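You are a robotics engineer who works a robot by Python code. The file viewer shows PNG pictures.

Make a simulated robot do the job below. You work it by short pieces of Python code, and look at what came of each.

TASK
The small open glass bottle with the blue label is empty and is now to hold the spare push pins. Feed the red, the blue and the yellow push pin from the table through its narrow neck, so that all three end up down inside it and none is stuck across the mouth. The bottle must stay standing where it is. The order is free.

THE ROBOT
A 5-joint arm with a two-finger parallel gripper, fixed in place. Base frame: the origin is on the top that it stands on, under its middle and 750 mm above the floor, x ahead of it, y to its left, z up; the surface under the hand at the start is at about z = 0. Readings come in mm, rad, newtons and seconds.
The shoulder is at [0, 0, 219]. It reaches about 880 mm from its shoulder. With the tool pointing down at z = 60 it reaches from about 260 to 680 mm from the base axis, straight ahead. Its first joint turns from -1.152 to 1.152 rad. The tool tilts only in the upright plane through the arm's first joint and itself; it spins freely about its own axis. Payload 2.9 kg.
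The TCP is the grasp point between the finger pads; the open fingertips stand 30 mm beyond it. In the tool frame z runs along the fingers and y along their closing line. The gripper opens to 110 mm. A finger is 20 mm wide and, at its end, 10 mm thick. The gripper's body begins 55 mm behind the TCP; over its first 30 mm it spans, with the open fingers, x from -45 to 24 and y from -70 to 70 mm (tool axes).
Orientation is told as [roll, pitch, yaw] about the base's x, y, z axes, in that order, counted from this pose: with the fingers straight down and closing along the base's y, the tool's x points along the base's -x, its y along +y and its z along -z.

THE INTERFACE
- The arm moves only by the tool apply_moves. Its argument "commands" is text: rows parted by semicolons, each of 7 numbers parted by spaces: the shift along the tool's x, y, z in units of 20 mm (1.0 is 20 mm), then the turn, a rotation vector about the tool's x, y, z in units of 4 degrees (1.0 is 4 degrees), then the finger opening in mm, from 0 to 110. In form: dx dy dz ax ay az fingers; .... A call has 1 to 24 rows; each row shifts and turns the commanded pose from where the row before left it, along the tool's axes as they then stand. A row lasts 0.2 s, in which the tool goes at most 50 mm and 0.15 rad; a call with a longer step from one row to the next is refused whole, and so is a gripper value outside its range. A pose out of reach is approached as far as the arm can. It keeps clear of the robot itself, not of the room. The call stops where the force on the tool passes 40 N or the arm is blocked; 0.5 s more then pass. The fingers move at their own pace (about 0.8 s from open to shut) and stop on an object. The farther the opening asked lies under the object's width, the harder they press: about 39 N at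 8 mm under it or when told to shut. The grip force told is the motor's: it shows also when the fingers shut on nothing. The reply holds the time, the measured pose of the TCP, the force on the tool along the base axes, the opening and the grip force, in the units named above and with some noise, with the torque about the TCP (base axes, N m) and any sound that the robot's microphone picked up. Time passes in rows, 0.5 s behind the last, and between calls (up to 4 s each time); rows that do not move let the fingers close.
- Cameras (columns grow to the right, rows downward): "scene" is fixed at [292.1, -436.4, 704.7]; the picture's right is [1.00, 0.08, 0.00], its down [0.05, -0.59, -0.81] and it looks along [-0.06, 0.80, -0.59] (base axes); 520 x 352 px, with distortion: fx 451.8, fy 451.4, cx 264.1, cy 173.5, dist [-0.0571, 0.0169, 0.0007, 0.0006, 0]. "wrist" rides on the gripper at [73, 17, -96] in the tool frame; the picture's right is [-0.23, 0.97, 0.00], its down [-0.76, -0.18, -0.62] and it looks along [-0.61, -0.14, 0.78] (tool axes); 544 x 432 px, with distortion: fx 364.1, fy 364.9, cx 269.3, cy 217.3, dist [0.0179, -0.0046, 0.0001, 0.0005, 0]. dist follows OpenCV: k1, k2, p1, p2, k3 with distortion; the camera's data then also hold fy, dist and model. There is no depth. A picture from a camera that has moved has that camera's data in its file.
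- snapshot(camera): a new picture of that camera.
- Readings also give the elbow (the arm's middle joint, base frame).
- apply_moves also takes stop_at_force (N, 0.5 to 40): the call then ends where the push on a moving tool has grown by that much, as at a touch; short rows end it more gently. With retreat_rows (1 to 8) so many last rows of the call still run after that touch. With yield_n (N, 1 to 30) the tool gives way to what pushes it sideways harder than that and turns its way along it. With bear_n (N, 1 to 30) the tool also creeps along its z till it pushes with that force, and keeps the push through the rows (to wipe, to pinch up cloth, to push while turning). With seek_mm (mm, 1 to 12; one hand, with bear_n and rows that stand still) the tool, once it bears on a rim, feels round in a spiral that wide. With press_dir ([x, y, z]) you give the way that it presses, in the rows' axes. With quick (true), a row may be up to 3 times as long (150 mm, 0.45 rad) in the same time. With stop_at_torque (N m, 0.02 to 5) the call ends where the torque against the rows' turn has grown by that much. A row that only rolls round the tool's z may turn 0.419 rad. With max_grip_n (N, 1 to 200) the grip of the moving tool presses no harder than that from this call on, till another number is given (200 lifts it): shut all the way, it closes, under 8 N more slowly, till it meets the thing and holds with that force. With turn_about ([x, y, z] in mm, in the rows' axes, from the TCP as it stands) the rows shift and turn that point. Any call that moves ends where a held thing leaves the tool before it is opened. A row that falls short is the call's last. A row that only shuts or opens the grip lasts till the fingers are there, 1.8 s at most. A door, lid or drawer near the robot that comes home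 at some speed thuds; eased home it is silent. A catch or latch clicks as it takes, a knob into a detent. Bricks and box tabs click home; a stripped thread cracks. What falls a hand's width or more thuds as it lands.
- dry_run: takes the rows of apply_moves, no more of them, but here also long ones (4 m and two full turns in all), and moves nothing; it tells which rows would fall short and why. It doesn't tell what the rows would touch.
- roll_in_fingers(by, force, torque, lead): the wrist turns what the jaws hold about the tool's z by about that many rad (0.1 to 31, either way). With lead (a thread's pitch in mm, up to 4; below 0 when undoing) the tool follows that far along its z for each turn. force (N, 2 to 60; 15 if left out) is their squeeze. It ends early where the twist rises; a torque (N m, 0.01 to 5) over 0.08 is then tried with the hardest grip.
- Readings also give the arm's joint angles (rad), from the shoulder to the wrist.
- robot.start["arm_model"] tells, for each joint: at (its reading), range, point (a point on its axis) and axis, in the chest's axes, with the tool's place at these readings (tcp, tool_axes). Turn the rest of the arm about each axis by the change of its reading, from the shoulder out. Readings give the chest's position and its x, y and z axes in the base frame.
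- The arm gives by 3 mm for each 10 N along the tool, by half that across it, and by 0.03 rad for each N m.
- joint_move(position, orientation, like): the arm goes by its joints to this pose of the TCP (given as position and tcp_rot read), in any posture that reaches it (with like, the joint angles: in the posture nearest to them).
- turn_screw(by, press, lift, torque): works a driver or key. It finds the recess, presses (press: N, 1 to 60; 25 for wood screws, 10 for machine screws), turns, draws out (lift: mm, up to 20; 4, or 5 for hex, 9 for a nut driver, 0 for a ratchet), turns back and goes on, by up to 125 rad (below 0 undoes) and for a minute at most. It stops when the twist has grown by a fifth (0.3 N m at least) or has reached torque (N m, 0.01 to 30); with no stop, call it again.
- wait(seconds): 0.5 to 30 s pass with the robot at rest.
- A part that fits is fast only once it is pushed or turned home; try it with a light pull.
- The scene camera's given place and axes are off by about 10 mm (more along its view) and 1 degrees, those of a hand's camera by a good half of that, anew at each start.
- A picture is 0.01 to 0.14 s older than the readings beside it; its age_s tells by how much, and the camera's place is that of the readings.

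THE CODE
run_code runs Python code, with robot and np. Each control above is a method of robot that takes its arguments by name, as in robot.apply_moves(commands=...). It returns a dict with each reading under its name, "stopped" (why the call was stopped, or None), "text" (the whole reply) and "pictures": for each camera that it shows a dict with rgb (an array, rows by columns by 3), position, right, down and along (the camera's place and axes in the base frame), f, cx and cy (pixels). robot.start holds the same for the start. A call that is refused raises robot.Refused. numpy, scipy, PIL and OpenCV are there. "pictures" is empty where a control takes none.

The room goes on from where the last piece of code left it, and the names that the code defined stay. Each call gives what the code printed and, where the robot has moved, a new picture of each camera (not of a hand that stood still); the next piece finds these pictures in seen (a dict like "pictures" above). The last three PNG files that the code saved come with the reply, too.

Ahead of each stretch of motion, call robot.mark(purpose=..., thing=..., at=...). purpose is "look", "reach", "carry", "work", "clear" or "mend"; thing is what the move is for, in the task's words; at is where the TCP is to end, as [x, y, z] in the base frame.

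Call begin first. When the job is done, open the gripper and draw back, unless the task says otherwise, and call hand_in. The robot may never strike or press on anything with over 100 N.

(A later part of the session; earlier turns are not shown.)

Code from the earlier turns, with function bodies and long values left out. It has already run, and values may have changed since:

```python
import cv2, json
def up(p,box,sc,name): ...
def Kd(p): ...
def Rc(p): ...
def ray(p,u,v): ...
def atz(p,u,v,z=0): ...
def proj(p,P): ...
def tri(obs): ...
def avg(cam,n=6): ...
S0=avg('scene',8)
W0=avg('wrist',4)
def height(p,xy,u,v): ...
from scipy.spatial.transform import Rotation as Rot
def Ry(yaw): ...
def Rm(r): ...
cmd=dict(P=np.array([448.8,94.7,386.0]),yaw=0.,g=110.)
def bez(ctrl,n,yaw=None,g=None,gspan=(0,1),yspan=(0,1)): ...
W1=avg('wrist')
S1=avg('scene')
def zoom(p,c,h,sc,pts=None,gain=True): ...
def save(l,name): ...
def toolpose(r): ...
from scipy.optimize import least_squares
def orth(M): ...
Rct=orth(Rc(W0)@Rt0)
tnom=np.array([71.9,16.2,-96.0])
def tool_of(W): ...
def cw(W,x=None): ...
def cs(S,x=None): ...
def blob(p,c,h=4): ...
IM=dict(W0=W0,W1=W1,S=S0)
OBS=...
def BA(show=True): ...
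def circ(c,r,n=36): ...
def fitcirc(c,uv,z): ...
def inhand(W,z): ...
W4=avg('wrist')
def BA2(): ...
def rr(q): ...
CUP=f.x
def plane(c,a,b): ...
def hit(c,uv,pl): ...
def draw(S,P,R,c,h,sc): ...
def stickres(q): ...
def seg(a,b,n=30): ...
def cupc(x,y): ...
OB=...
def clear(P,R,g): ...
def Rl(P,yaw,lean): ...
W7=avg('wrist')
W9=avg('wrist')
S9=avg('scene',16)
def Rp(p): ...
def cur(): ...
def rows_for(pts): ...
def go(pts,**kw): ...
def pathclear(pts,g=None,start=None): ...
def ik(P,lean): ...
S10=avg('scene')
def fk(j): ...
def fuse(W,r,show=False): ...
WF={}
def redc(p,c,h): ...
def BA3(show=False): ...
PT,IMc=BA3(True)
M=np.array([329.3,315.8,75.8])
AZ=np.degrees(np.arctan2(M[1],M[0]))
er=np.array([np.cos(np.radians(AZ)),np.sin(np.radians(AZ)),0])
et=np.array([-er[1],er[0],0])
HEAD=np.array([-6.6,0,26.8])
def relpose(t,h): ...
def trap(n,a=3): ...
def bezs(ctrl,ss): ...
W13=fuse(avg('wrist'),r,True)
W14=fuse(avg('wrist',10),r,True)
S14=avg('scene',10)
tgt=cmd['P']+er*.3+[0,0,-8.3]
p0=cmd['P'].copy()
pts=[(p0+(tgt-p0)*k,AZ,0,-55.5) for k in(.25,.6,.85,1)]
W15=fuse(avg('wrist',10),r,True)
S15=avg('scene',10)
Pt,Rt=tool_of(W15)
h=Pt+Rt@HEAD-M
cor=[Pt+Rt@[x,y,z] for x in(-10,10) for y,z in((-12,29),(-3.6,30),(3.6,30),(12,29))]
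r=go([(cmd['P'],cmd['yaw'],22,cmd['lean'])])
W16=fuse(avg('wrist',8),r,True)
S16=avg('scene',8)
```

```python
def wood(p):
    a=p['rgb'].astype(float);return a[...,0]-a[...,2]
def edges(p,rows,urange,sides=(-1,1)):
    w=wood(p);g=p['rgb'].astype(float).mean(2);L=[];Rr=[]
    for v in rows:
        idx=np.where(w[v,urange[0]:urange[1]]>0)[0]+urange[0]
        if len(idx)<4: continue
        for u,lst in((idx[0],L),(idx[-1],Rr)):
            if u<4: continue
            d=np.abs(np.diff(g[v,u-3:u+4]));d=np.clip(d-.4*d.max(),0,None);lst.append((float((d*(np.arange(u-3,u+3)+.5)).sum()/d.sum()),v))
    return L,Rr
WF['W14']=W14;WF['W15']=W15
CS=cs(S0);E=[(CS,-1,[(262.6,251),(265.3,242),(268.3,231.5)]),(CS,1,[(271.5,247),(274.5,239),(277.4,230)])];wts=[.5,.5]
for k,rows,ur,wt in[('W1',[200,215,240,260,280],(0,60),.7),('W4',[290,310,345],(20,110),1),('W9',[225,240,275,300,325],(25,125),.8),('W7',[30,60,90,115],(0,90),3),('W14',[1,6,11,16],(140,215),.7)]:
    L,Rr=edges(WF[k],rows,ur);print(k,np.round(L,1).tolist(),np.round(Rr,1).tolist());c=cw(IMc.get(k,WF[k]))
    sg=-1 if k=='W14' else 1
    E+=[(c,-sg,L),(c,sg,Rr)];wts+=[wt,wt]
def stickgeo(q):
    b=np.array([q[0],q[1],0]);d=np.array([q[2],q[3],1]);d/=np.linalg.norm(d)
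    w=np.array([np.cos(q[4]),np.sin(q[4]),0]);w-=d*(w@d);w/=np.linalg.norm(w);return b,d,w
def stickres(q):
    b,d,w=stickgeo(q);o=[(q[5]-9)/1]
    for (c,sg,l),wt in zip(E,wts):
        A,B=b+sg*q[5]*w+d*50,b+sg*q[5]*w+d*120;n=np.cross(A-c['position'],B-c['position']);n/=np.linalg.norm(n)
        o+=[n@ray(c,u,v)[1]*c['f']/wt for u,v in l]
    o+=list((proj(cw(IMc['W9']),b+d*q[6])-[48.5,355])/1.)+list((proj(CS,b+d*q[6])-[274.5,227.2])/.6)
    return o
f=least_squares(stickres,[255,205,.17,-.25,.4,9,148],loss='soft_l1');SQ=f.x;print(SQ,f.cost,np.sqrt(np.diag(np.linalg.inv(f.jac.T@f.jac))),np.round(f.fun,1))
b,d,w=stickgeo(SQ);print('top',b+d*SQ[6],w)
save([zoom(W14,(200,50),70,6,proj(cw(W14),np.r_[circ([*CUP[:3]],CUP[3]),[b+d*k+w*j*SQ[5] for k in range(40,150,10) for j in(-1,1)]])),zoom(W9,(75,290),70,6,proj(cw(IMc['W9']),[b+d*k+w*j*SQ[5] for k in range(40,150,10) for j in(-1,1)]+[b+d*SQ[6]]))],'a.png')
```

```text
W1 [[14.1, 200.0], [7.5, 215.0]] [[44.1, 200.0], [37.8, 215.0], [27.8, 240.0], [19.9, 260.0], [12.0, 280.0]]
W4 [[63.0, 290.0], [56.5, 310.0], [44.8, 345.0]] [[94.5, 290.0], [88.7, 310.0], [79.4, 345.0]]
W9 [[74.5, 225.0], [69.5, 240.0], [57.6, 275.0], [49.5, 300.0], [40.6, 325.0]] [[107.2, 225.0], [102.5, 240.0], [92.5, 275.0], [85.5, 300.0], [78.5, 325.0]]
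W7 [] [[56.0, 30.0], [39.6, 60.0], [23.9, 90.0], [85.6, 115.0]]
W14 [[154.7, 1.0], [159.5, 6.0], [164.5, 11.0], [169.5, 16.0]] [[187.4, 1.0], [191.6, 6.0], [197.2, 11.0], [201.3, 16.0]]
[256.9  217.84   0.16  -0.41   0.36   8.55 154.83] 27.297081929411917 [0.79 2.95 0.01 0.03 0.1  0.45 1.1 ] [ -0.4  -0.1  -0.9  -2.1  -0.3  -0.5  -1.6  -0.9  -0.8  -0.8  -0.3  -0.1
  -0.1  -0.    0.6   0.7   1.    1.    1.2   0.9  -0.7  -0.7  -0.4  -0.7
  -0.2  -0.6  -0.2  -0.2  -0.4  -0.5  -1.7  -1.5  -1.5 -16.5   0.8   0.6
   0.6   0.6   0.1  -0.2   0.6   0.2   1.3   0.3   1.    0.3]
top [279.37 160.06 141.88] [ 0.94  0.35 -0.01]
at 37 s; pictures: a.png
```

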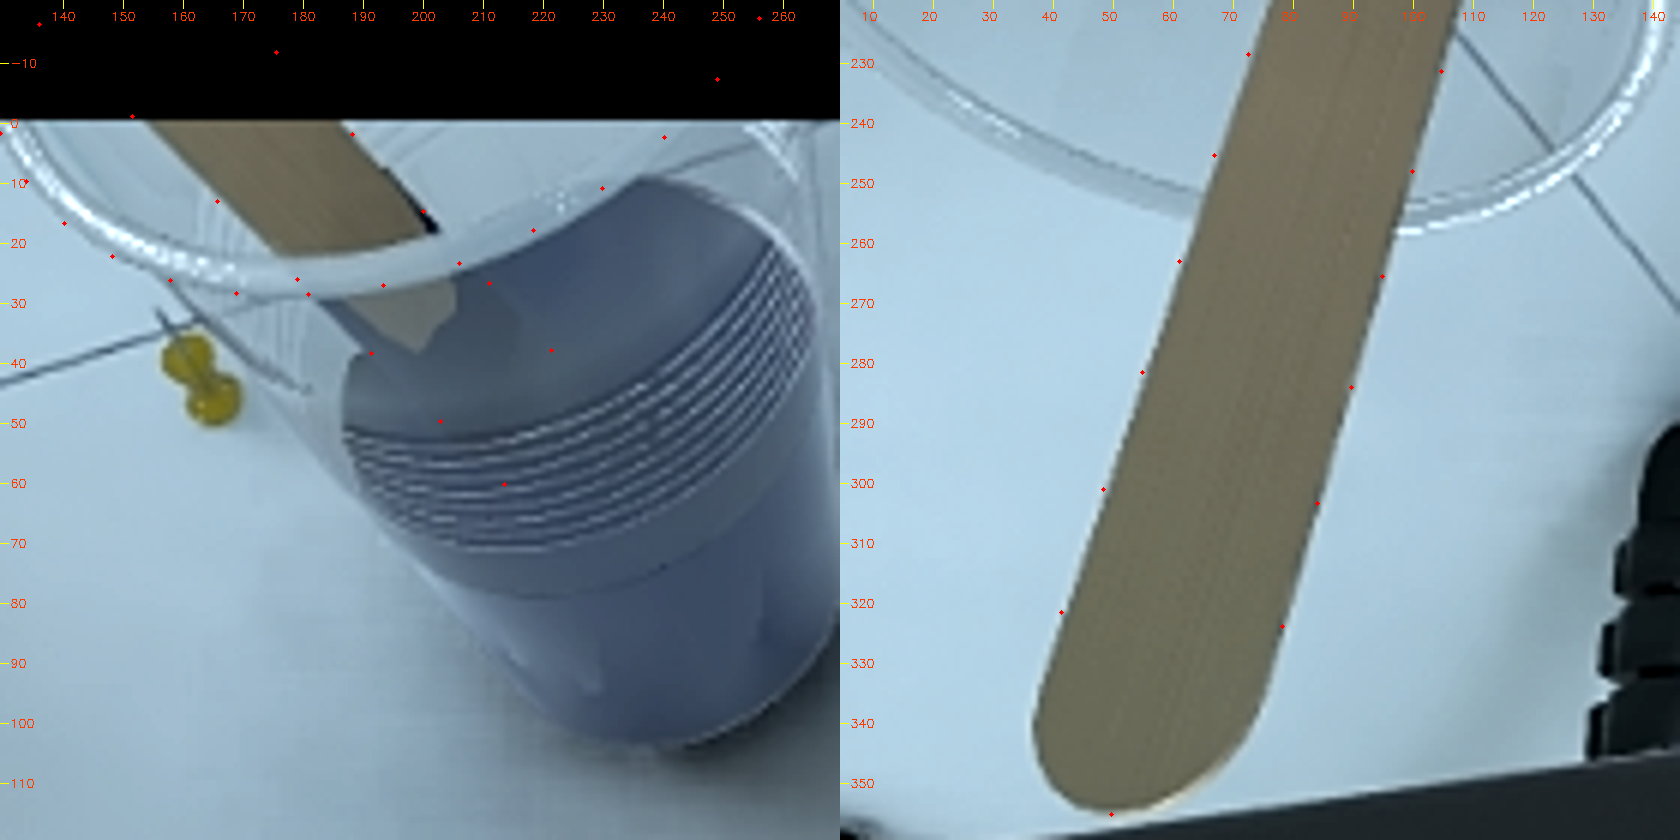

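```python
BOX=[(np.array([0,0,-78.5]),np.eye(3),np.array([24,62,23.5])),(np.array([-34.5,0,-78.]),np.eye(3),np.array([10.5,18,21.])),
     (tnom-Rct[2]*12,Rct.T,np.array([13,13,13.])),(np.array([50,11.3,-118.]),Rot.from_euler('yz',[-14,12.7],degrees=True).as_matrix(),np.array([19,4,4.5]))]
CYL=[(32,-102,-115),(35,-115,-128),(34,-128,-230)]
save([draw(S0,*tool_of(W0),(398,60),66,8),draw(S10,*tool_of(WF['W10']),(332,192),44,12)],'a.png')
b,d,w=stickgeo(SQ);hw=9;L=SQ[6]
OB['stick']=np.array([b+d*k+w*j for k in np.arange(0,L-hw,3) for j in(-9,-4.5,0,4.5,9)]+[b+d*(L-hw+hw*np.sin(a))+w*hw*np.cos(a) for a in np.linspace(0,np.pi,13)])
y=np.array([*PT['yel'][:2],0.])
def ypose(yaw,lean,ox,oy,h=0):
    R=Rl(y,yaw,lean);return y+[0,0,h]-R@[ox,oy,30]
for lean,ox,oy in[(0,0,0),(0,5,0),(1,4.5,0),(1,4.5,3),(0,5,5),(1.5,5,1),(2,5,0),(2,5,3),(3,5,0)]:
  for yaw in(-90,-83,-76):
    P=ypose(yaw,lean,ox,oy);c=clear(P,Rl(P,yaw,lean),22);print(lean,ox,oy,yaw,{k:c[k] for k in('stick','cup','teal','gray')})
```

```text
0 0 0 -90 {'stick': -1.3, 'cup': 13.8, 'teal': 25.5, 'gray': 32.1}
0 0 0 -83 {'stick': -1.3, 'cup': 13.9, 'teal': 27.9, 'gray': 37.1}
0 0 0 -76 {'stick': -1.3, 'cup': 13.0, 'teal': 28.7, 'gray': 43.4}
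0 5 0 -90 {'stick': 3.5, 'cup': 18.8, 'teal': 25.2, 'gray': 36.3}
0 5 0 -83 {'stick': 3.3, 'cup': 18.9, 'teal': 27.9, 'gray': 41.7}
0 5 0 -76 {'stick': 3.1, 'cup': 18.0, 'teal': 28.7, 'gray': 48.4}
1 4.5 0 -90 {'stick': 4.6, 'cup': 19.0, 'teal': 23.7, 'gray': 35.6}
1 4.5 0 -83 {'stick': 4.4, 'cup': 18.9, 'teal': 26.4, 'gray': 41.2}
1 4.5 0 -76 {'stick': 4.2, 'cup': 17.8, 'teal': 27.1, 'gray': 47.8}
1 4.5 3 -90 {'stick': 5.6, 'cup': 19.0, 'teal': 20.7, 'gray': 34.0}
1 4.5 3 -83 {'stick': 5.7, 'cup': 18.9, 'teal': 23.4, 'gray': 40.2}
1 4.5 3 -76 {'stick': 5.7, 'cup': 17.8, 'teal': 24.1, 'gray': 47.2}
0 5 5 -90 {'stick': 5.0, 'cup': 18.8, 'teal': 20.2, 'gray': 33.5}
0 5 5 -83 {'stick': 5.3, 'cup': 18.9, 'teal': 22.9, 'gray': 40.1}
0 5 5 -76 {'stick': 5.5, 'cup': 18.0, 'teal': 23.7, 'gray': 47.3}
1.5 5 1 -90 {'stick': 6.2, 'cup': 19.8, 'teal': 22.0, 'gray': 35.3}
1.5 5 1 -83 {'stick': 6.1, 'cup': 19.7, 'teal': 24.6, 'gray': 41.3}
1.5 5 1 -76 {'stick': 5.9, 'cup': 18.4, 'teal': 25.3, 'gray': 48.1}
2 5 0 -90 {'stick': 6.7, 'cup': 20.2, 'teal': 22.2, 'gray': 35.8}
2 5 0 -83 {'stick': 6.5, 'cup': 19.9, 'teal': 24.8, 'gray': 41.6}
2 5 0 -76 {'stick': 6.2, 'cup': 18.6, 'teal': 25.5, 'gray': 48.3}
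2 5 3 -90 {'stick': 7.8, 'cup': 20.2, 'teal': 19.2, 'gray': 34.3}
2 5 3 -83 {'stick': 7.9, 'cup': 20.0, 'teal': 21.8, 'gray': 40.7}
2 5 3 -76 {'stick': 7.9, 'cup': 18.6, 'teal': 22.5, 'gray': 47.8}
3 5 0 -90 {'stick': 8.4, 'cup': 20.8, 'teal': 20.7, 'gray': 35.6}
3 5 0 -83 {'stick': 8.2, 'cup': 20.4, 'teal': 23.2, 'gray': 41.7}
3 5 0 -76 {'stick': 7.9, 'cup': 18.9, 'teal': 23.9, 'gray': 48.3}
at 37 s; pictures: none, as the robot has not moved
```

View /workdir/runs/start0/a.png

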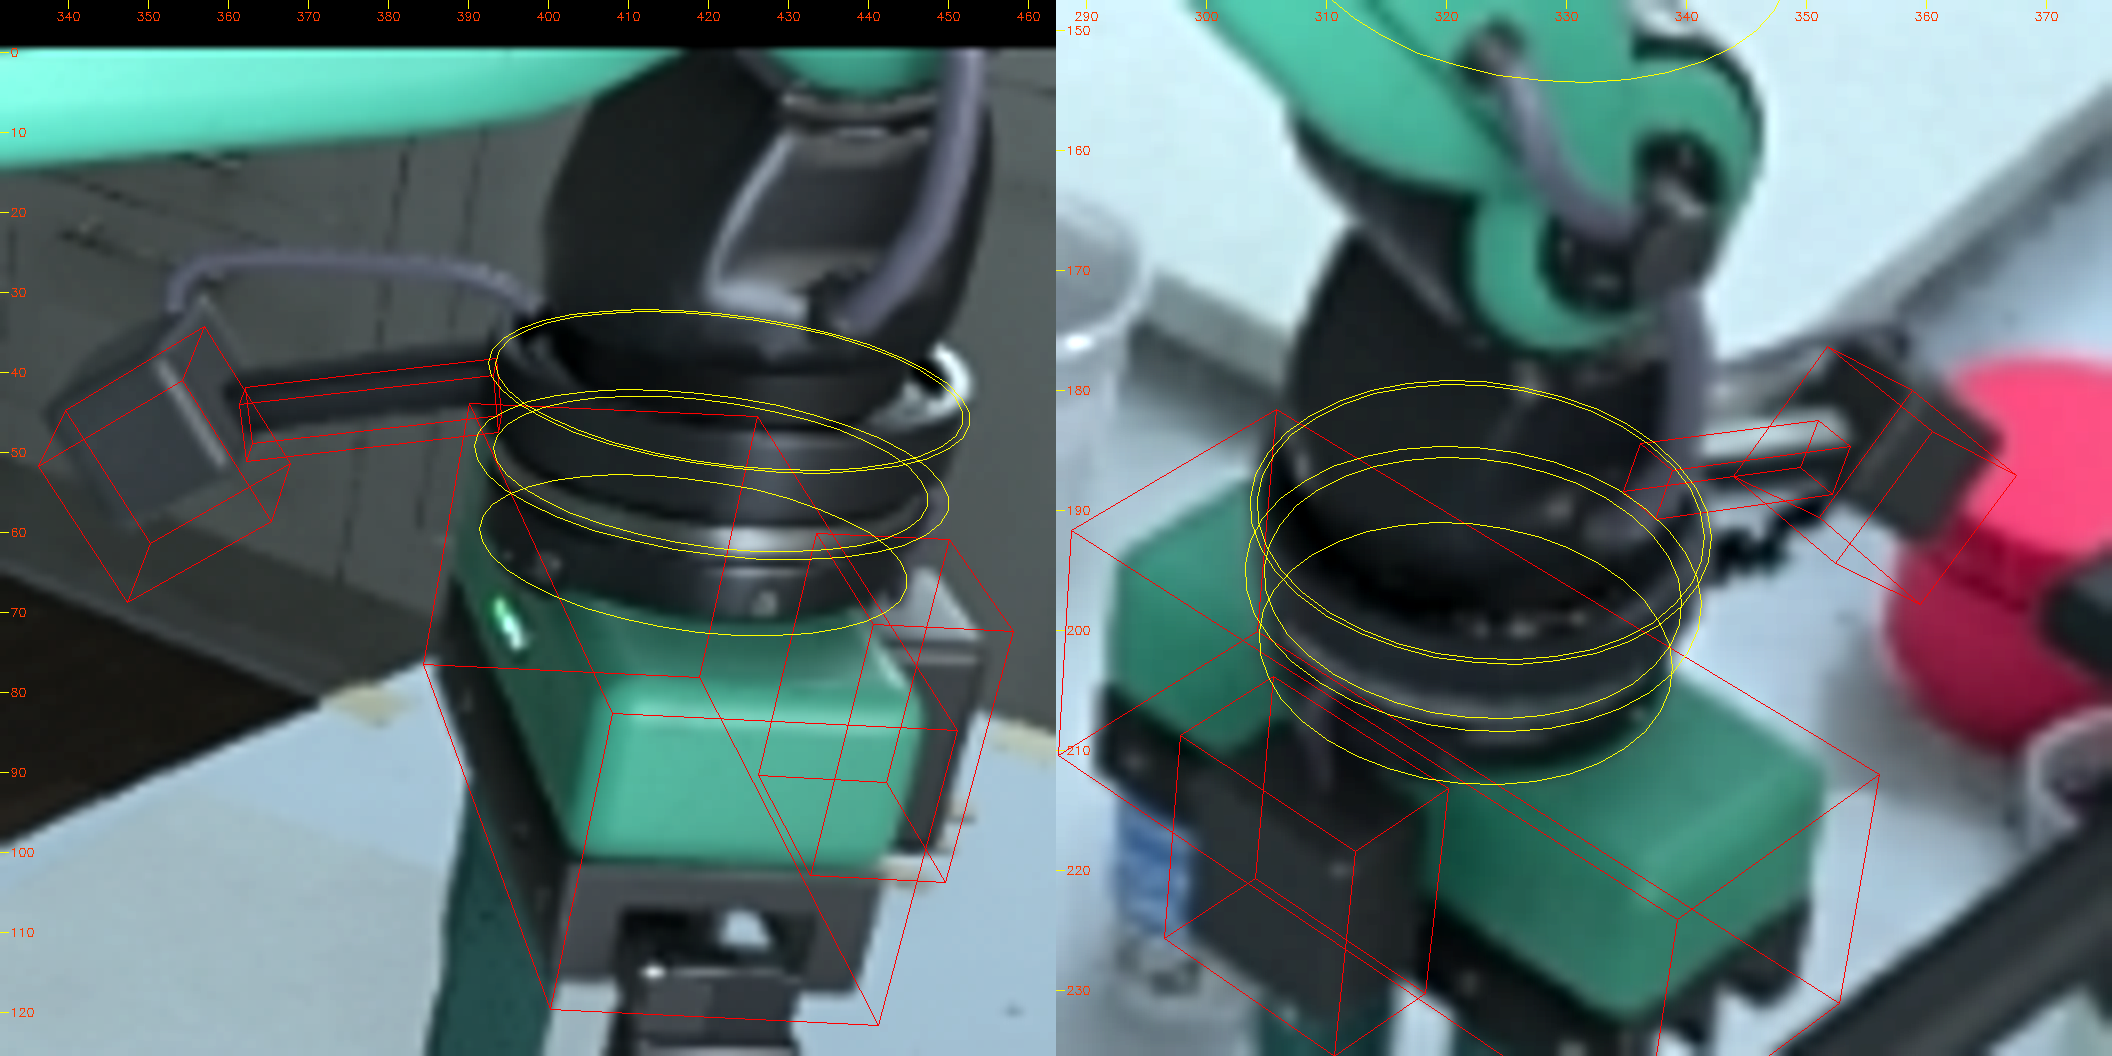

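```python
CYL=[(32,-102,-119),(35,-119,-131),(34,-131,-230)]
end=ypose(-85,1,13,1,26)
n=24;v=np.interp(np.arange(n),[0,5,15,23],[4,20,20,2]);ss=np.cumsum(v)/v.sum()
base=bezs([cmd['P']+[0,0,70],[375,215,145],[375,95,140],[end[0],end[1]-12,160],end],ss)
sy=np.r_[0,0,trap(17,2.2),np.ones(5)];sl=np.r_[trap(19,2),np.ones(5)]
pts=[(p,AZ+(-85-AZ)*a,22,-55.5+56.5*l) for p,a,l in zip(base,sy,sl)]
def steps(pts):
    A=np.array([[float(x) for x in row.split()] for row in rows_for(pts).split(';')]);return np.radians(4*np.linalg.norm(A[:,3:6],axis=1)),20*np.linalg.norm(A[:,:3],axis=1)
if steps(pts)[0].max()>=.15:
    sy=np.r_[0,0,trap(18,2.2),np.ones(4)];pts=[(p,AZ+(-85-AZ)*a,22,-55.5+56.5*l) for p,a,l in zip(base,sy,sl)]
print(steps(pts)[0].max(),steps(pts)[1].max())
for p in pts: print(p[0],round(p[1]),round(p[3]),ik(p[0],p[3]),clear(p[0],Rp(p),22))
print(robot.dry_run(commands=rows_for(pts))['text'])
```

```text
0.14513851838798975 19.651338173264435
[344.46 330.14 106.05] 44 -54 [1.12 0.88 2.08] {'stick': 121.1, 'cup': 82.2, 'teal': 240.5, 'gray': 149.6, 'pink': 91.9, 'bottle': 4.9, 'tripod': 263.5, 'jar': 83.8}
[344.75 328.99 113.01] 44 -51 [1.07 0.94 2.02] {'stick': 122.2, 'cup': 82.6, 'teal': 240.7, 'gray': 150.0, 'pink': 91.2, 'bottle': 10.9, 'tripod': 264.1, 'jar': 83.3}
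[345.72 324.99 122.32] 40 -48 [1.01 1.   1.96] {'stick': 121.5, 'cup': 81.7, 'teal': 238.9, 'gray': 150.5, 'pink': 90.8, 'bottle': 18.9, 'tripod': 262.9, 'jar': 80.9}
[347.69 315.94 131.85] 33 -45 [0.94 1.08 1.9 ] {'stick': 116.8, 'cup': 78.8, 'teal': 234.1, 'gray': 150.4, 'pink': 91.6, 'bottle': 25.9, 'tripod': 257.1, 'jar': 78.7}
[350.38 301.5  139.28] 26 -41 [0.87 1.17 1.83] {'stick': 107.7, 'cup': 74.0, 'teal': 226.4, 'gray': 148.8, 'pink': 94.4, 'bottle': 31.5, 'tripod': 246.0, 'jar': 78.8}
[353.11 282.68 144.14] 18 -38 [0.79 1.27 1.75] {'stick': 94.7, 'cup': 68.1, 'teal': 216.4, 'gray': 146.3, 'pink': 100.1, 'bottle': 38.7, 'tripod': 230.3, 'jar': 82.3}
[354.98 263.28 146.61] 10 -35 [0.73 1.36 1.67] {'stick': 81.3, 'cup': 62.4, 'teal': 206.2, 'gray': 144.0, 'pink': 108.3, 'bottle': 51.2, 'tripod': 213.1, 'jar': 75.4}
[355.82 243.67 147.7 ] 3 -32 [0.66 1.45 1.58] {'stick': 68.0, 'cup': 57.1, 'teal': 195.6, 'gray': 142.1, 'pink': 115.2, 'bottle': 66.7, 'tripod': 194.3, 'jar': 74.9}
[355.43 224.03 147.89] -5 -29 [0.6  1.55 1.5 ] {'stick': 55.7, 'cup': 52.7, 'teal': 185.2, 'gray': 140.6, 'pink': 121.7, 'bottle': 82.2, 'tripod': 175.2, 'jar': 73.5}
[353.57 204.47 147.42] -13 -26 [0.54 1.64 1.42] {'stick': 45.2, 'cup': 49.7, 'teal': 174.5, 'gray': 139.2, 'pink': 129.0, 'bottle': 95.9, 'tripod': 156.3, 'jar': 75.0}
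[349.92 185.19 146.38] -21 -23 [0.47 1.73 1.34] {'stick': 38.1, 'cup': 48.1, 'teal': 163.5, 'gray': 137.5, 'pink': 136.5, 'bottle': 109.6, 'tripod': 134.9, 'jar': 78.7}
[344.09 166.51 144.73] -28 -19 [0.41 1.82 1.25] {'stick': 36.3, 'cup': 48.0, 'teal': 151.7, 'gray': 135.0, 'pink': 143.7, 'bottle': 124.3, 'tripod': 116.0, 'jar': 80.0}
[335.59 148.99 142.22] -36 -16 [0.35 1.91 1.17] {'stick': 35.8, 'cup': 48.7, 'teal': 138.9, 'gray': 131.5, 'pink': 145.7, 'bottle': 139.0, 'tripod': 103.2, 'jar': 88.1}
[324.1  133.58 138.35] -44 -13 [0.28 2.01 1.08] {'stick': 35.6, 'cup': 49.4, 'teal': 124.5, 'gray': 126.1, 'pink': 146.0, 'bottle': 151.5, 'tripod': 94.3, 'jar': 102.3}
[309.85 121.59 132.26] -51 -10 [0.22 2.12 0.98] {'stick': 35.4, 'cup': 49.2, 'teal': 108.5, 'gray': 118.3, 'pink': 143.4, 'bottle': 161.7, 'tripod': 86.3, 'jar': 120.1}
[294.34 114.19 122.9 ] -59 -7 [0.17 2.22 0.88] {'stick': 34.1, 'cup': 48.2, 'teal': 88.7, 'gray': 108.7, 'pink': 136.4, 'bottle': 168.4, 'tripod': 84.8, 'jar': 138.3}
[281.64 111.54 111.32] -67 -4 [0.13 2.31 0.77] {'stick': 31.9, 'cup': 46.5, 'teal': 68.8, 'gray': 96.0, 'pink': 127.0, 'bottle': 169.1, 'tripod': 83.5, 'jar': 150.3}
[272.85 111.53  98.92] -74 -1 [0.12 2.38 0.66] {'stick': 24.1, 'cup': 43.6, 'teal': 51.3, 'gray': 81.6, 'pink': 118.9, 'bottle': 163.5, 'tripod': 82.6, 'jar': 156.1}
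[267.54 112.54  87.09] -81 1 [0.12 2.42 0.58] {'stick': 21.1, 'cup': 42.3, 'teal': 40.6, 'gray': 71.4, 'pink': 113.2, 'bottle': 157.0, 'tripod': 80.2, 'jar': 158.9}
[264.69 113.73  76.74] -85 1 [0.15 2.43 0.54] {'stick': 20.5, 'cup': 41.0, 'teal': 38.3, 'gray': 64.0, 'pink': 107.0, 'bottle': 150.2, 'tripod': 77.8, 'jar': 159.5}
[263.34 114.76  68.31] -85 1 [0.17 2.44 0.51] {'stick': 19.4, 'cup': 39.9, 'teal': 37.6, 'gray': 57.9, 'pink': 100.2, 'bottle': 144.7, 'tripod': 76.3, 'jar': 159.9}
[262.81 115.52  61.99] -85 1 [0.19 2.44 0.49] {'stick': 18.6, 'cup': 38.5, 'teal': 35.3, 'gray': 53.9, 'pink': 95.5, 'bottle': 140.5, 'tripod': 75.1, 'jar': 160.0}
[262.67 116.01  57.85] -85 1 [0.21 2.45 0.47] {'stick': 18.1, 'cup': 35.5, 'teal': 32.5, 'gray': 51.6, 'pink': 92.6, 'bottle': 137.7, 'tripod': 74.0, 'jar': 160.0}
[262.65 116.24  55.9 ] -85 1 [0.21 2.45 0.46] {'stick': 17.9, 'cup': 34.1, 'teal': 31.3, 'gray': 50.6, 'pink': 91.3, 'bottle': 136.3, 'tripod': 73.6, 'jar': 160.0}
every row is in reach
at 37 s; pictures: scene, wrist
```

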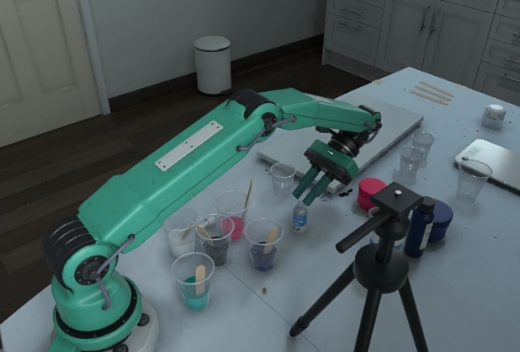

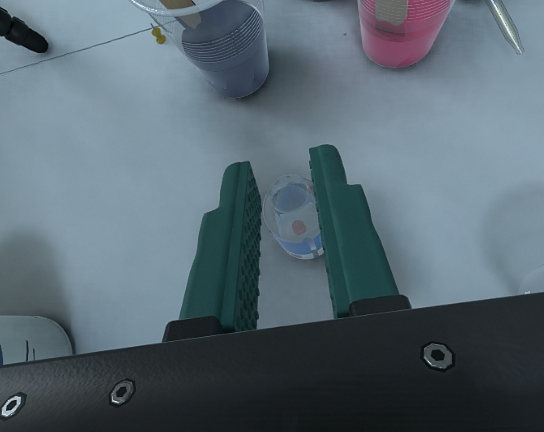

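```python
robot.mark(purpose='reach',thing='yellow push pin',at=[round(float(k),1) for k in end])
r=go(pts)
W17=fuse(avg('wrist',8),r,True);S17=avg('scene',8)
c=cw(W17);q=proj(c,[PT['yel']+[0,0,k] for k in(-3.8,0,3.8)]);print(q)
save([zoom(W17,q[1],25,16,q),zoom(S17,(265,250),50,8)],'d.png')
im=W17['rgb'].copy();im=cv2.resize(im,None,fx=2,fy=2)
for u,v in proj(c,np.r_[[b+d*k+w*j*SQ[5] for k in range(60,148,5) for j in(-1,1)],circ(CUP[:3],CUP[3],72)[40:68]]):
    if abs(u)<2000 and abs(v)<2000: cv2.circle(im,(int(2*u),int(2*v)),2,(255,0,0),-1)
save([im],'e.png')
```

```text
clock: 42.5
position: [262.7, 117.0, 54.8]
tcp_rot: [0.018, 0.006, -1.482]
force: [0.9, -0.2, -0.8]
ft_torque: [-0.01, 0.03, 0.02]
grip_width: 21.6
grasp_force: 0.0
joint angles: [-0.419, 0.213, 0.0, 2.449, 0.0, 0.461, 1.899]
joints allow a turn about the tool's z of: [1.047, -4.887]
cmd {'P': array([262.65, 116.24,  55.9 ]), 'yaw': np.float64(-85.0), 'g': 22, 'lean': np.float64(1.0)} stopped None
[262.09 117.09  55.54] [-0.46  0.49  0.34] [ 0.61 -0.09 -0.74] [-0.15 -0.4   0.4 ] [array([ 0.01, -0.01,  0.02]), array([-0.  , -0.  , -0.07]), array([-0.  ,  0.02,  0.05])]
[[278.26 118.26]
 [278.55 121.94]
 [278.85 125.77]]
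at 42 s; pictures: scene, wrist, d.png, e.png
```

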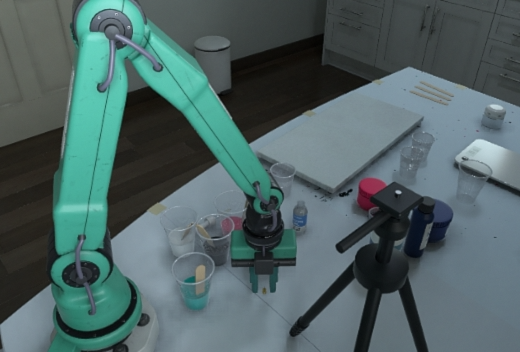

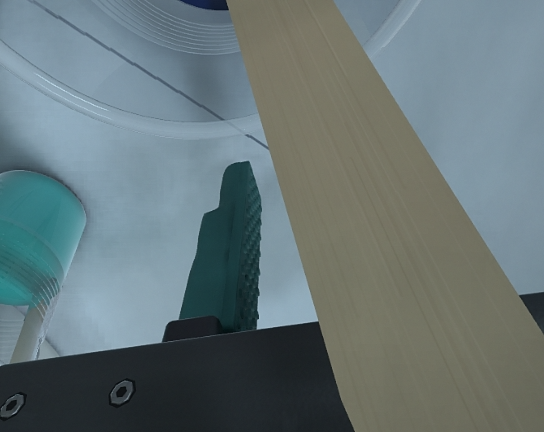

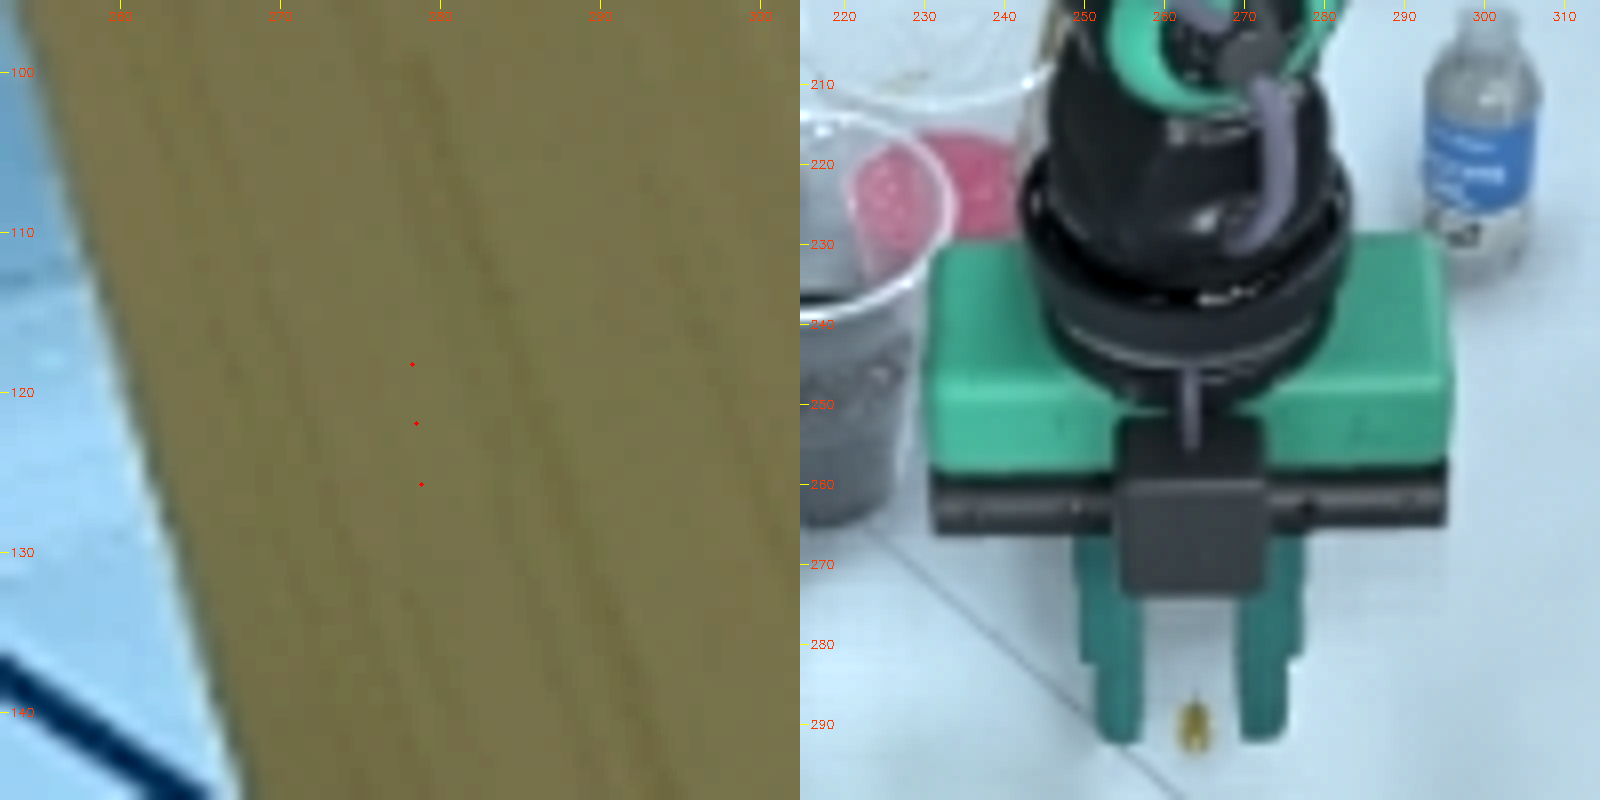

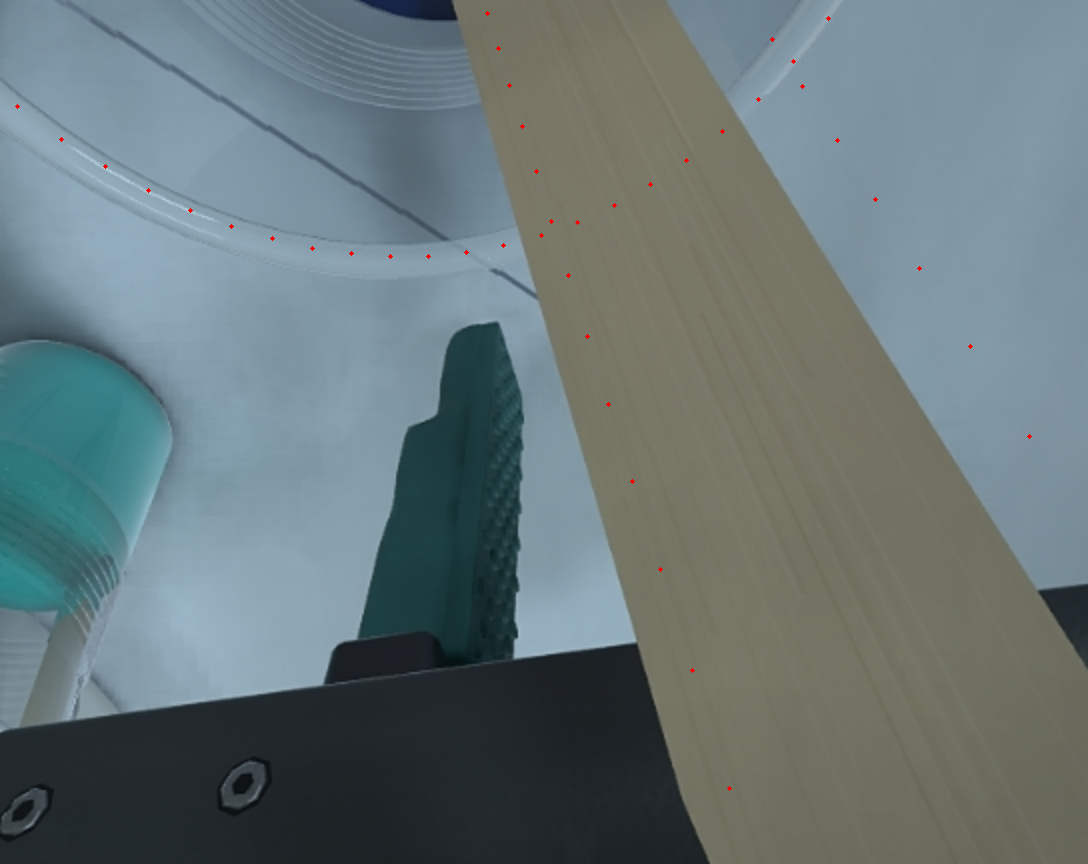

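```python
IM['W14']=W14;IM['W15']=W15
OBS['yel']+=[('W14',163.1,42.7),('W15',158.4,35.3)]
OBS['mouth']+=[('W15',289.3,193.4)]
PT,IMc=BA3(True)
c17=cw(W17)
E=[(c,sg,[x for x in l if x[1]!=115]) for c,sg,l in E[:12]]+[(c17,-1,[(226.5,0),(253,90),(268,147),(319,322),(338,388)]),(c17,1,[(333,0),(365,52),(520,295),(543,333)])];wts=wts[:12]+[3,3]
def sr2(q):
    b,d,w=stickgeo(q);return stickres(q)+[(proj(c17,b+d*(q[6]-q[5])-w*q[5])[1]-398)/10]
f=least_squares(sr2,SQ,loss='soft_l1');SQ=f.x;b,d,w=stickgeo(SQ);L=SQ[6];print(SQ,f.cost,'top',b+d*L,w,np.round(f.fun,1))
OB['stick']=np.array([b+d*k+w*j for k in np.arange(0,L-hw,3) for j in(-9,-4.5,0,4.5,9)]+[b+d*(L-hw+hw*np.sin(a))+w*hw*np.cos(a) for a in np.linspace(0,np.pi,13)])
y=np.array([*PT['yel'][:2],0.])
Pt,Rt=tool_of(W17);print('tips in scene',proj(cs(S17),[Pt+Rt@[-9.4,k,29.9] for k in(-11,11)]))
for ox,oy in[(3.5,0),(4,.5),(4.5,.5),(5,1)]:
    P=ypose(-85,1,ox,oy,0.4);print(ox,oy,P,clear(P,Rl(P,-85,1),22))
```

```text
spot W9 [-0.4 -0.9]
   blue W1 [ 0.24 -0.5 ]
   mouth W1 [-1.2   0.98]
   mouth W2 [-0.3  -1.31]
   mouth W9 [1.14 1.56]
   spot2 W9 [-0.35 -0.84]
cost 46.598919531523336 {'w': array([ 3.71, -3.82,  3.83,  0.22, -0.11, -0.02]), 's': array([ 1.41, -5.62, -7.48,  0.53, -0.7 , -0.56])} halfwidth,tip,table [ 9.42 29.71 -1.8 ] 0.49736711667153194
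blue [398.25 307.15   3.28] [0.29 0.32 0.66]
red [347.55 159.02   3.  ] [0.26 0.43 0.54]
yel [262.77 129.61   3.39] [0.37 0.53 0.54]
mouth [329.03 315.8   75.16] [0.16 0.22 0.46]
lying [359.41 213.05   2.13] [0.36 0.38 0.53]
[255.39 213.93   0.17  -0.42   0.46   9.3  153.26] 32.786992547211774 top [278.47 155.07 139.61] [0.9  0.43 0.03] [ 0.3  0.4 -0.8 -2.4 -0.3 -0.9 -2.3 -1.1 -0.8 -1.  -0.4  0.1  0.3  0.6
 -1.  -0.8 -0.3 -0.2  0.1 -0.  -2.6 -2.5 -2.  -2.1 -1.4 -2.  -1.5 -1.3
 -1.4 -1.4 -1.3 -1.  -0.9  1.5  1.2  1.1  1.   0.8  0.4  1.2  0.7  0.7
  0.7  1.2  1.1  1.1  3.4  3.1  0.  -0.1  0.6  0.2 -0.2  4.9  0.3]
tips in scene [[257.67 292.04]
 [269.46 291.8 ]]
3.5 0 [262.6  125.89  30.37] {'stick': -2.0, 'cup': 18.0, 'teal': 25.6, 'gray': 38.4, 'pink': 72.7, 'bottle': 114.1, 'tripod': 75.4, 'jar': 156.3}
4 0.5 [262.15 125.35  30.36] {'stick': -1.3, 'cup': 18.5, 'teal': 25.1, 'gray': 38.6, 'pink': 72.7, 'bottle': 114.7, 'tripod': 75.3, 'jar': 156.9}
4.5 0.5 [262.19 124.85  30.36] {'stick': -0.9, 'cup': 19.0, 'teal': 25.1, 'gray': 39.1, 'pink': 73.1, 'bottle': 115.0, 'tripod': 74.9, 'jar': 157.0}
5 1 [261.74 124.31  30.35] {'stick': -0.2, 'cup': 19.5, 'teal': 24.6, 'gray': 39.3, 'pink': 73.1, 'bottle': 115.6, 'tripod': 74.8, 'jar': 157.7}
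at 42 s; pictures: none, as the robot has not moved
```

```python
from scipy.ndimage import map_coordinates
from scipy.spatial import ConvexHull
def stickpts(q):
    # q: x,y at z=100, slopes, spin, halfwidth, length above z=100, half thickness, tip radius along
    c0=np.array([q[0],q[1],100.]);d=np.array([q[2],q[3],1]);d/=np.linalg.norm(d)
    w=np.array([np.cos(q[4]),np.sin(q[4]),0]);w-=d*(w@d);w/=np.linalg.norm(w);n=np.cross(d,w)
    o=[c0+d*(q[6]-q[8]+q[8]*np.sin(a))+w*q[5]*np.cos(a) for a in np.linspace(0,np.pi,25)]+[c0-d*70+w*k*q[5] for k in(-1,1)]
    o=np.array(o);return np.r_[o+n*q[7],o-n*q[7]]
def norm_uv(c,uv):
    K,dd=Kd(c);return cv2.undistortPoints(np.array(uv,float)[:,None,:],K,dd)[:,0,:]*c['f']
def sdist(c,X,uvn,dp=0):
    Y=(X-c['position']-dp)@Rc(c).T;Y=Y[:,:2]/Y[:,2:]*c['f'];eq=ConvexHull(Y).equations
    return (uvn@eq[:,:2].T+eq[:,2]).max(1)
def outline(p,poly_excl,box,step):
    a=p['rgb'].astype(float);m=(cv2.GaussianBlur(wood(p),(0,0),.7)>0).astype(np.uint8);mm=np.zeros_like(m);mm[box[1]:box[3],box[0]:box[2]]=1;m*=mm
    cn=max(cv2.findContours(m,cv2.RETR_EXTERNAL,cv2.CHAIN_APPROX_NONE)[0],key=len)[:,0,:].astype(float);g=a.mean(2);out=[]
    for i in range(0,len(cn),step):
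        u,v=cn[i]
        if u<5 or v<2 or u>a.shape[1]-6 or v>a.shape[0]-4 or poly_excl(u,v): continue
        t=cn[(i+3)%len(cn)]-cn[i-3];n=np.array([t[1],-t[0]])/np.linalg.norm(t);ss=np.arange(-2.5,2.6,.25)
        pr=map_coordinates(g,[v+n[1]*ss,u+n[0]*ss],order=3,mode='nearest');dd=np.abs(np.diff(pr));dd=np.clip(dd-.5*dd.max(),0,None);k=(dd*(ss[:-1]+.125)).sum()/dd.sum()
        out.append((u+n[0]*k,v+n[1]*k))
    return out
WF['W17']=W17
V={'W1':outline(W1,lambda u,v:v<195,(0,150,56,320),6),'W4':outline(W4,lambda u,v:v<285 or v>347,(20,240,110,365),7),
   'W9':outline(W9,lambda u,v:v<215,(20,170,120,365),5),'W7':outline(W7,lambda u,v:v<22,(0,0,68,140),7),
   'W14':outline(W14,lambda u,v:v>17 or(u>190 and v>5),(140,0,215,24),3),'W17':outline(W17,lambda u,v:v<14,(200,0,544,432),25)}
SS=dict(S0);SS['rgb']=np.mean([x['rgb'] for x in(S0,S1,S9,S14,S15,S16)],0).astype(np.uint8)
V['S']=[(262.6,251),(265.3,242),(268.3,231.5),(271.5,247),(274.5,239),(277.4,230),(274.8,227.0),(271,228.3)]
CV={k:(cs(S0) if k=='S' else cw(IMc.get(k,WF[k]))) for k in V};UN={k:norm_uv(CV[k],V[k]) for k in V}
def sres(x,det=False):
    X=stickpts(x[:9]);o=[[(x[7]-.9)/.3,(x[8]-x[5])/1.5]]
    for i,k in enumerate(V):
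        dp=x[9+3*i:12+3*i];e=sdist(CV[k],X,UN[k],dp);o+=[e/(1. if k=='W17' else .4),dp/(.8 if k=='S' else .4)]
        if det: print(k,len(e),round(e.mean(),2),round(e.std(),2),dp)
    return np.concatenate(o)
for y0 in(172,177):
    f=least_squares(sres,np.r_[272.5,y0,.17,-.41,.4,8.5,45,.9,8.5,np.zeros(3*len(V))],loss='soft_l1');sres(f.x,True);SX=f.x[:9]
    print(f.cost,SX,np.sqrt(np.diag(np.linalg.inv(f.jac.T@f.jac)))[:9],'tip',stickpts(SX)[[12,39]].mean(0))
save([zoom(W9,(75,290),75,6,V['W9']),zoom(SS,(270,240),18,25,proj(cs(S0),stickpts(SX)))],'f.png')
```

```text
W1 21 0.01 0.07 [-0.13  0.01  0.02]
W4 18 0.01 0.13 [-0.15 -0.01  0.02]
W9 59 -0.02 0.2 [-0.91  0.07 -0.  ]
W7 15 0.0 0.08 [-0.28  0.06  0.06]
W14 8 -0.01 0.06 [ 0.88 -0.11 -0.1 ]
W17 30 -0.02 0.21 [0.87 0.11 0.14]
S 8 0.02 0.19 [ 0.79 -0.67 -0.81]
14.900465351801476 [271.79 172.4    0.16  -0.34   0.45   8.56  43.77   0.86   9.3 ] [0.27 0.64 0.   0.   0.05 0.13 0.49 0.29 0.58] tip [278.37 158.61 141.02]
W1 21 -0.02 0.07 [-0.33  0.09  0.07]
W4 18 0.07 0.13 [ 0.04 -0.07 -0.03]
W9 59 -0.0 0.2 [-0.74 -0.03 -0.04]
W7 15 0.01 0.08 [-0.73  0.12  0.12]
W14 8 -0.11 0.06 [ 0.4  -0.05 -0.07]
W17 30 -0.09 0.46 [1.47 1.12 0.25]
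S 8 -0.01 0.21 [0.61 0.02 0.  ]
21.308054216763118 [272.03 175.01   0.16  -0.34   0.3    8.35  45.04   0.     8.77] [0.31 1.25 0.   0.   0.13 0.12 0.75 1.02 0.55] tip [278.8  160.8  142.21]
at 42 s; pictures: f.png
```

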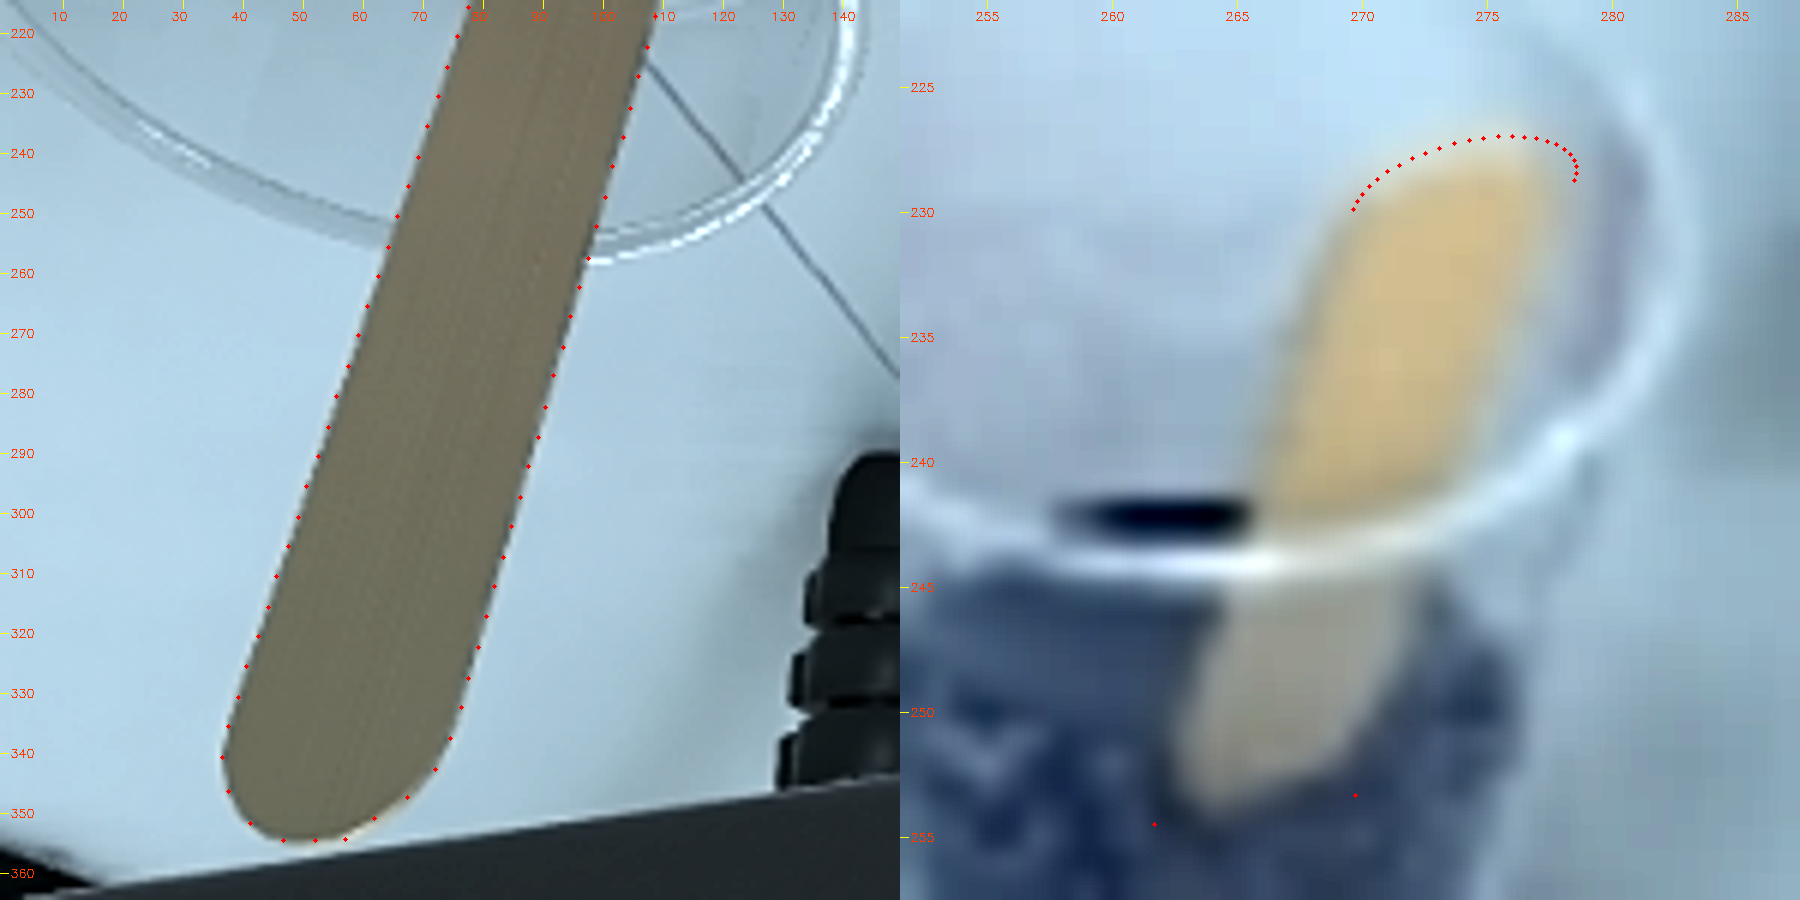

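```python
SX=np.array([271.79,172.4,.16,-.336,.45,8.56,43.77,.86,9.3]);X=stickpts(SX)
OB['stick']=np.vstack([X]+[seg(X[i],X[j],40) for i,j in[(0,26),(24,25),(27,53),(51,52)]]+[seg(X[12],(X[25]+X[26])/2,40)])
CYL=[(31,-102,-119),(35.5,-119,-131),(34,-131,-230)]
prof=[(24,12.5,1.2),(20,11.3,1.7),(15.5,10,2.2),(11,8.6,2.7),(7,7.3,3.2),(4,6.2,3.5),(2.2,5.6,3.5),(1.2,5.6,3.5),(.5,5.6,3.5),(-.1,5.6,3.5),(-.7,5.6,3.5),(-1.3,5.6,3.5),(-1.8,5.6,3.5)]
bias=np.array([0,-.6,0])
pts=[(ypose(-85,1.3,ox,oy,h)+bias,-85,22,1.3) for h,ox,oy in prof]
print(pathclear([(p[0]-bias,*p[1:]) for p in pts]))
robot.mark(purpose='reach',thing='yellow push pin',at=[round(float(k),1) for k in pts[8][0]])
r=go(pts,stop_at_force=2.5)
W18=fuse(avg('wrist',6),r,True);S18=avg('scene',12)
Pt,Rt=tool_of(W18);print('pin in tool',Rt.T@(y-Pt))
save([zoom(S18,(263,287),18,24,proj(cs(S18),[Pt+Rt@[x,k,29.9] for k in(-11,11) for x in(-9.4,9.4)]))],'g.png')
```

```text
{'stick': 5.5, 'cup': 20.2, 'teal': 21.6, 'gray': 39.0, 'pink': 71.0, 'bottle': 116.5, 'tripod': 73.6, 'jar': 160.2}
clock: 45.6
position: [259.2, 122.2, 31.0]
tcp_rot: [0.018, 0.006, -1.482]
force: [-1.0, 0.4, -0.5]
ft_torque: [-0.01, -0.04, -0.02]
grip_width: 21.7
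grasp_force: 0.0
joint angles: [-0.443, 0.3, 0.0, 2.456, 0.0, 0.368, 1.925]
joints allow a turn about the tool's z of: [1.047, -4.887]
stopped in row 13: the force on the tool changed by as much as was asked; the commanded pose now lies on the row's line, as far along as the tool got
cmd {'P': array([259.16, 122.82,  28.07]), 'yaw': -85, 'g': 22, 'lean': 1.3} stopped stopped in row 13: the force on the tool changed by as much as was asked; the commanded pose now lies on the row's line, as far along as the tool got
[259.23 122.84  30.34] [ 0.29  0.58 -0.42] [-0.03 -0.64  0.66] [-0.25  0.05 -0.24] [array([-0.02, -0.03,  0.05]), array([ 0.01, -0.02, -0.02]), array([ 0.01,  0.06, -0.02])]
pin in tool [ 6.25  3.59 30.45]
at 46 s; pictures: scene, wrist, g.png
```

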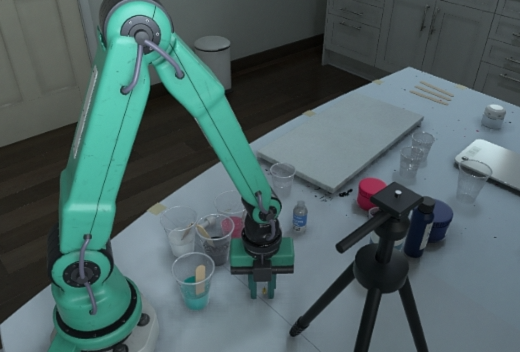

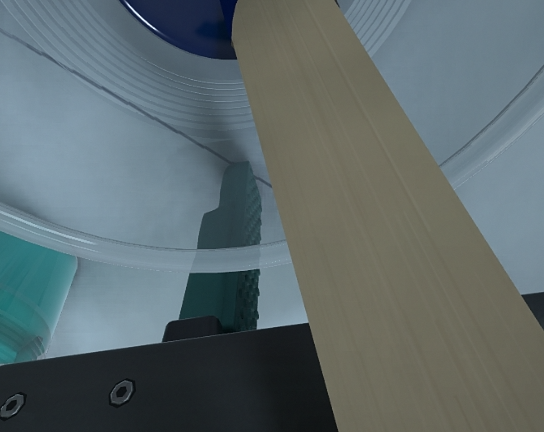

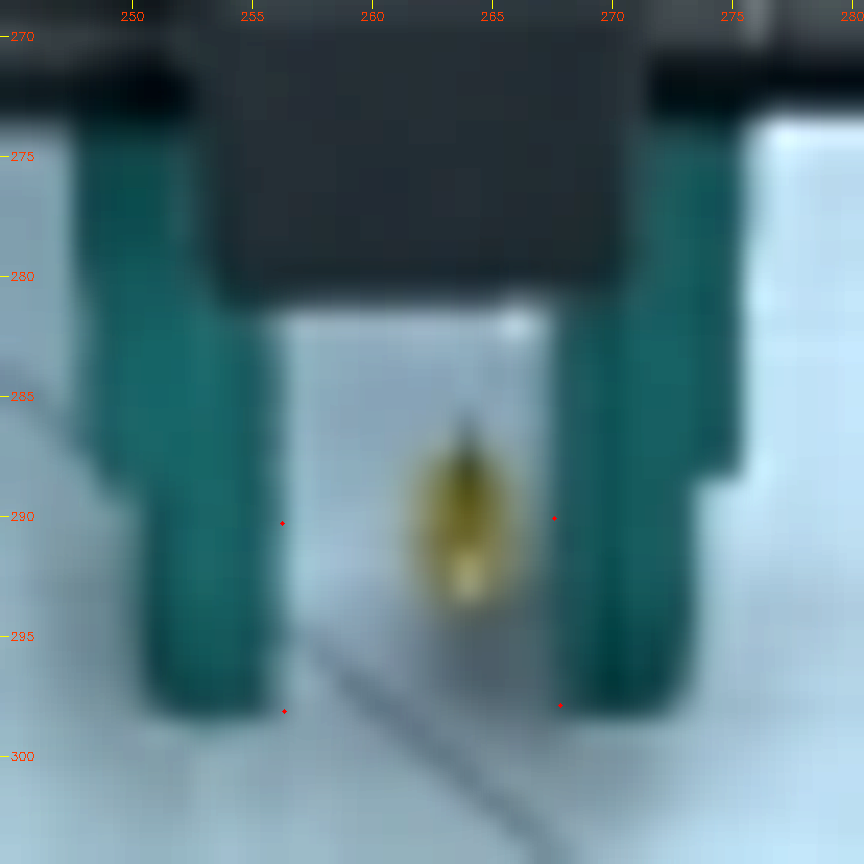

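```python
cmd['P']=np.array([259.16,122.82,30.1])
tgt=cmd['P']+Ry(-85)@np.array([1.1,.3,.15])
r=go([(tgt,-85,22,1.3),(tgt,-85,0,1.3)],max_grip_n=15)
W19=fuse(avg('wrist',6),r,True);S19=avg('scene',12)
Pt,Rt=tool_of(W19);print('pin in tool',Rt.T@(y-Pt))
save([zoom(S19,(263,287),18,24,proj(cs(S19),[Pt+Rt@[x,k,29.9] for k in(-3.6,3.6) for x in(-9.4,9.4)])),zoom(W19,(270,175),36,12)],'g.png')
```

```text
clock: 47.2
position: [258.1, 123.4, 30.0]
tcp_rot: [0.017, 0.005, -1.482]
force: [-3.4, 0.1, 3.9]
ft_torque: [-0.01, 0.18, -0.02]
grip_width: 6.2
grasp_force: 32.7
joint angles: [-0.447, 0.298, 0.0, 2.457, 0.0, 0.368, 1.929]
joints allow a turn about the tool's z of: [1.047, -4.887]
cmd {'P': array([259.36, 123.94,  29.95]), 'yaw': -85, 'g': 0, 'lean': 1.3} stopped None
[258.33 123.88  29.81] [ 0.18  0.48 -0.91] [-0.23 -0.48  0.19] [ 0.04 -0.    0.72] [array([ 0.08,  0.12, -0.01]), array([-0.09, -0.05,  0.01]), array([ 0.  , -0.07,  0.01])]
pin in tool [ 5.12  4.45 29.92]
at 47 s; pictures: scene, wrist, g.png
```

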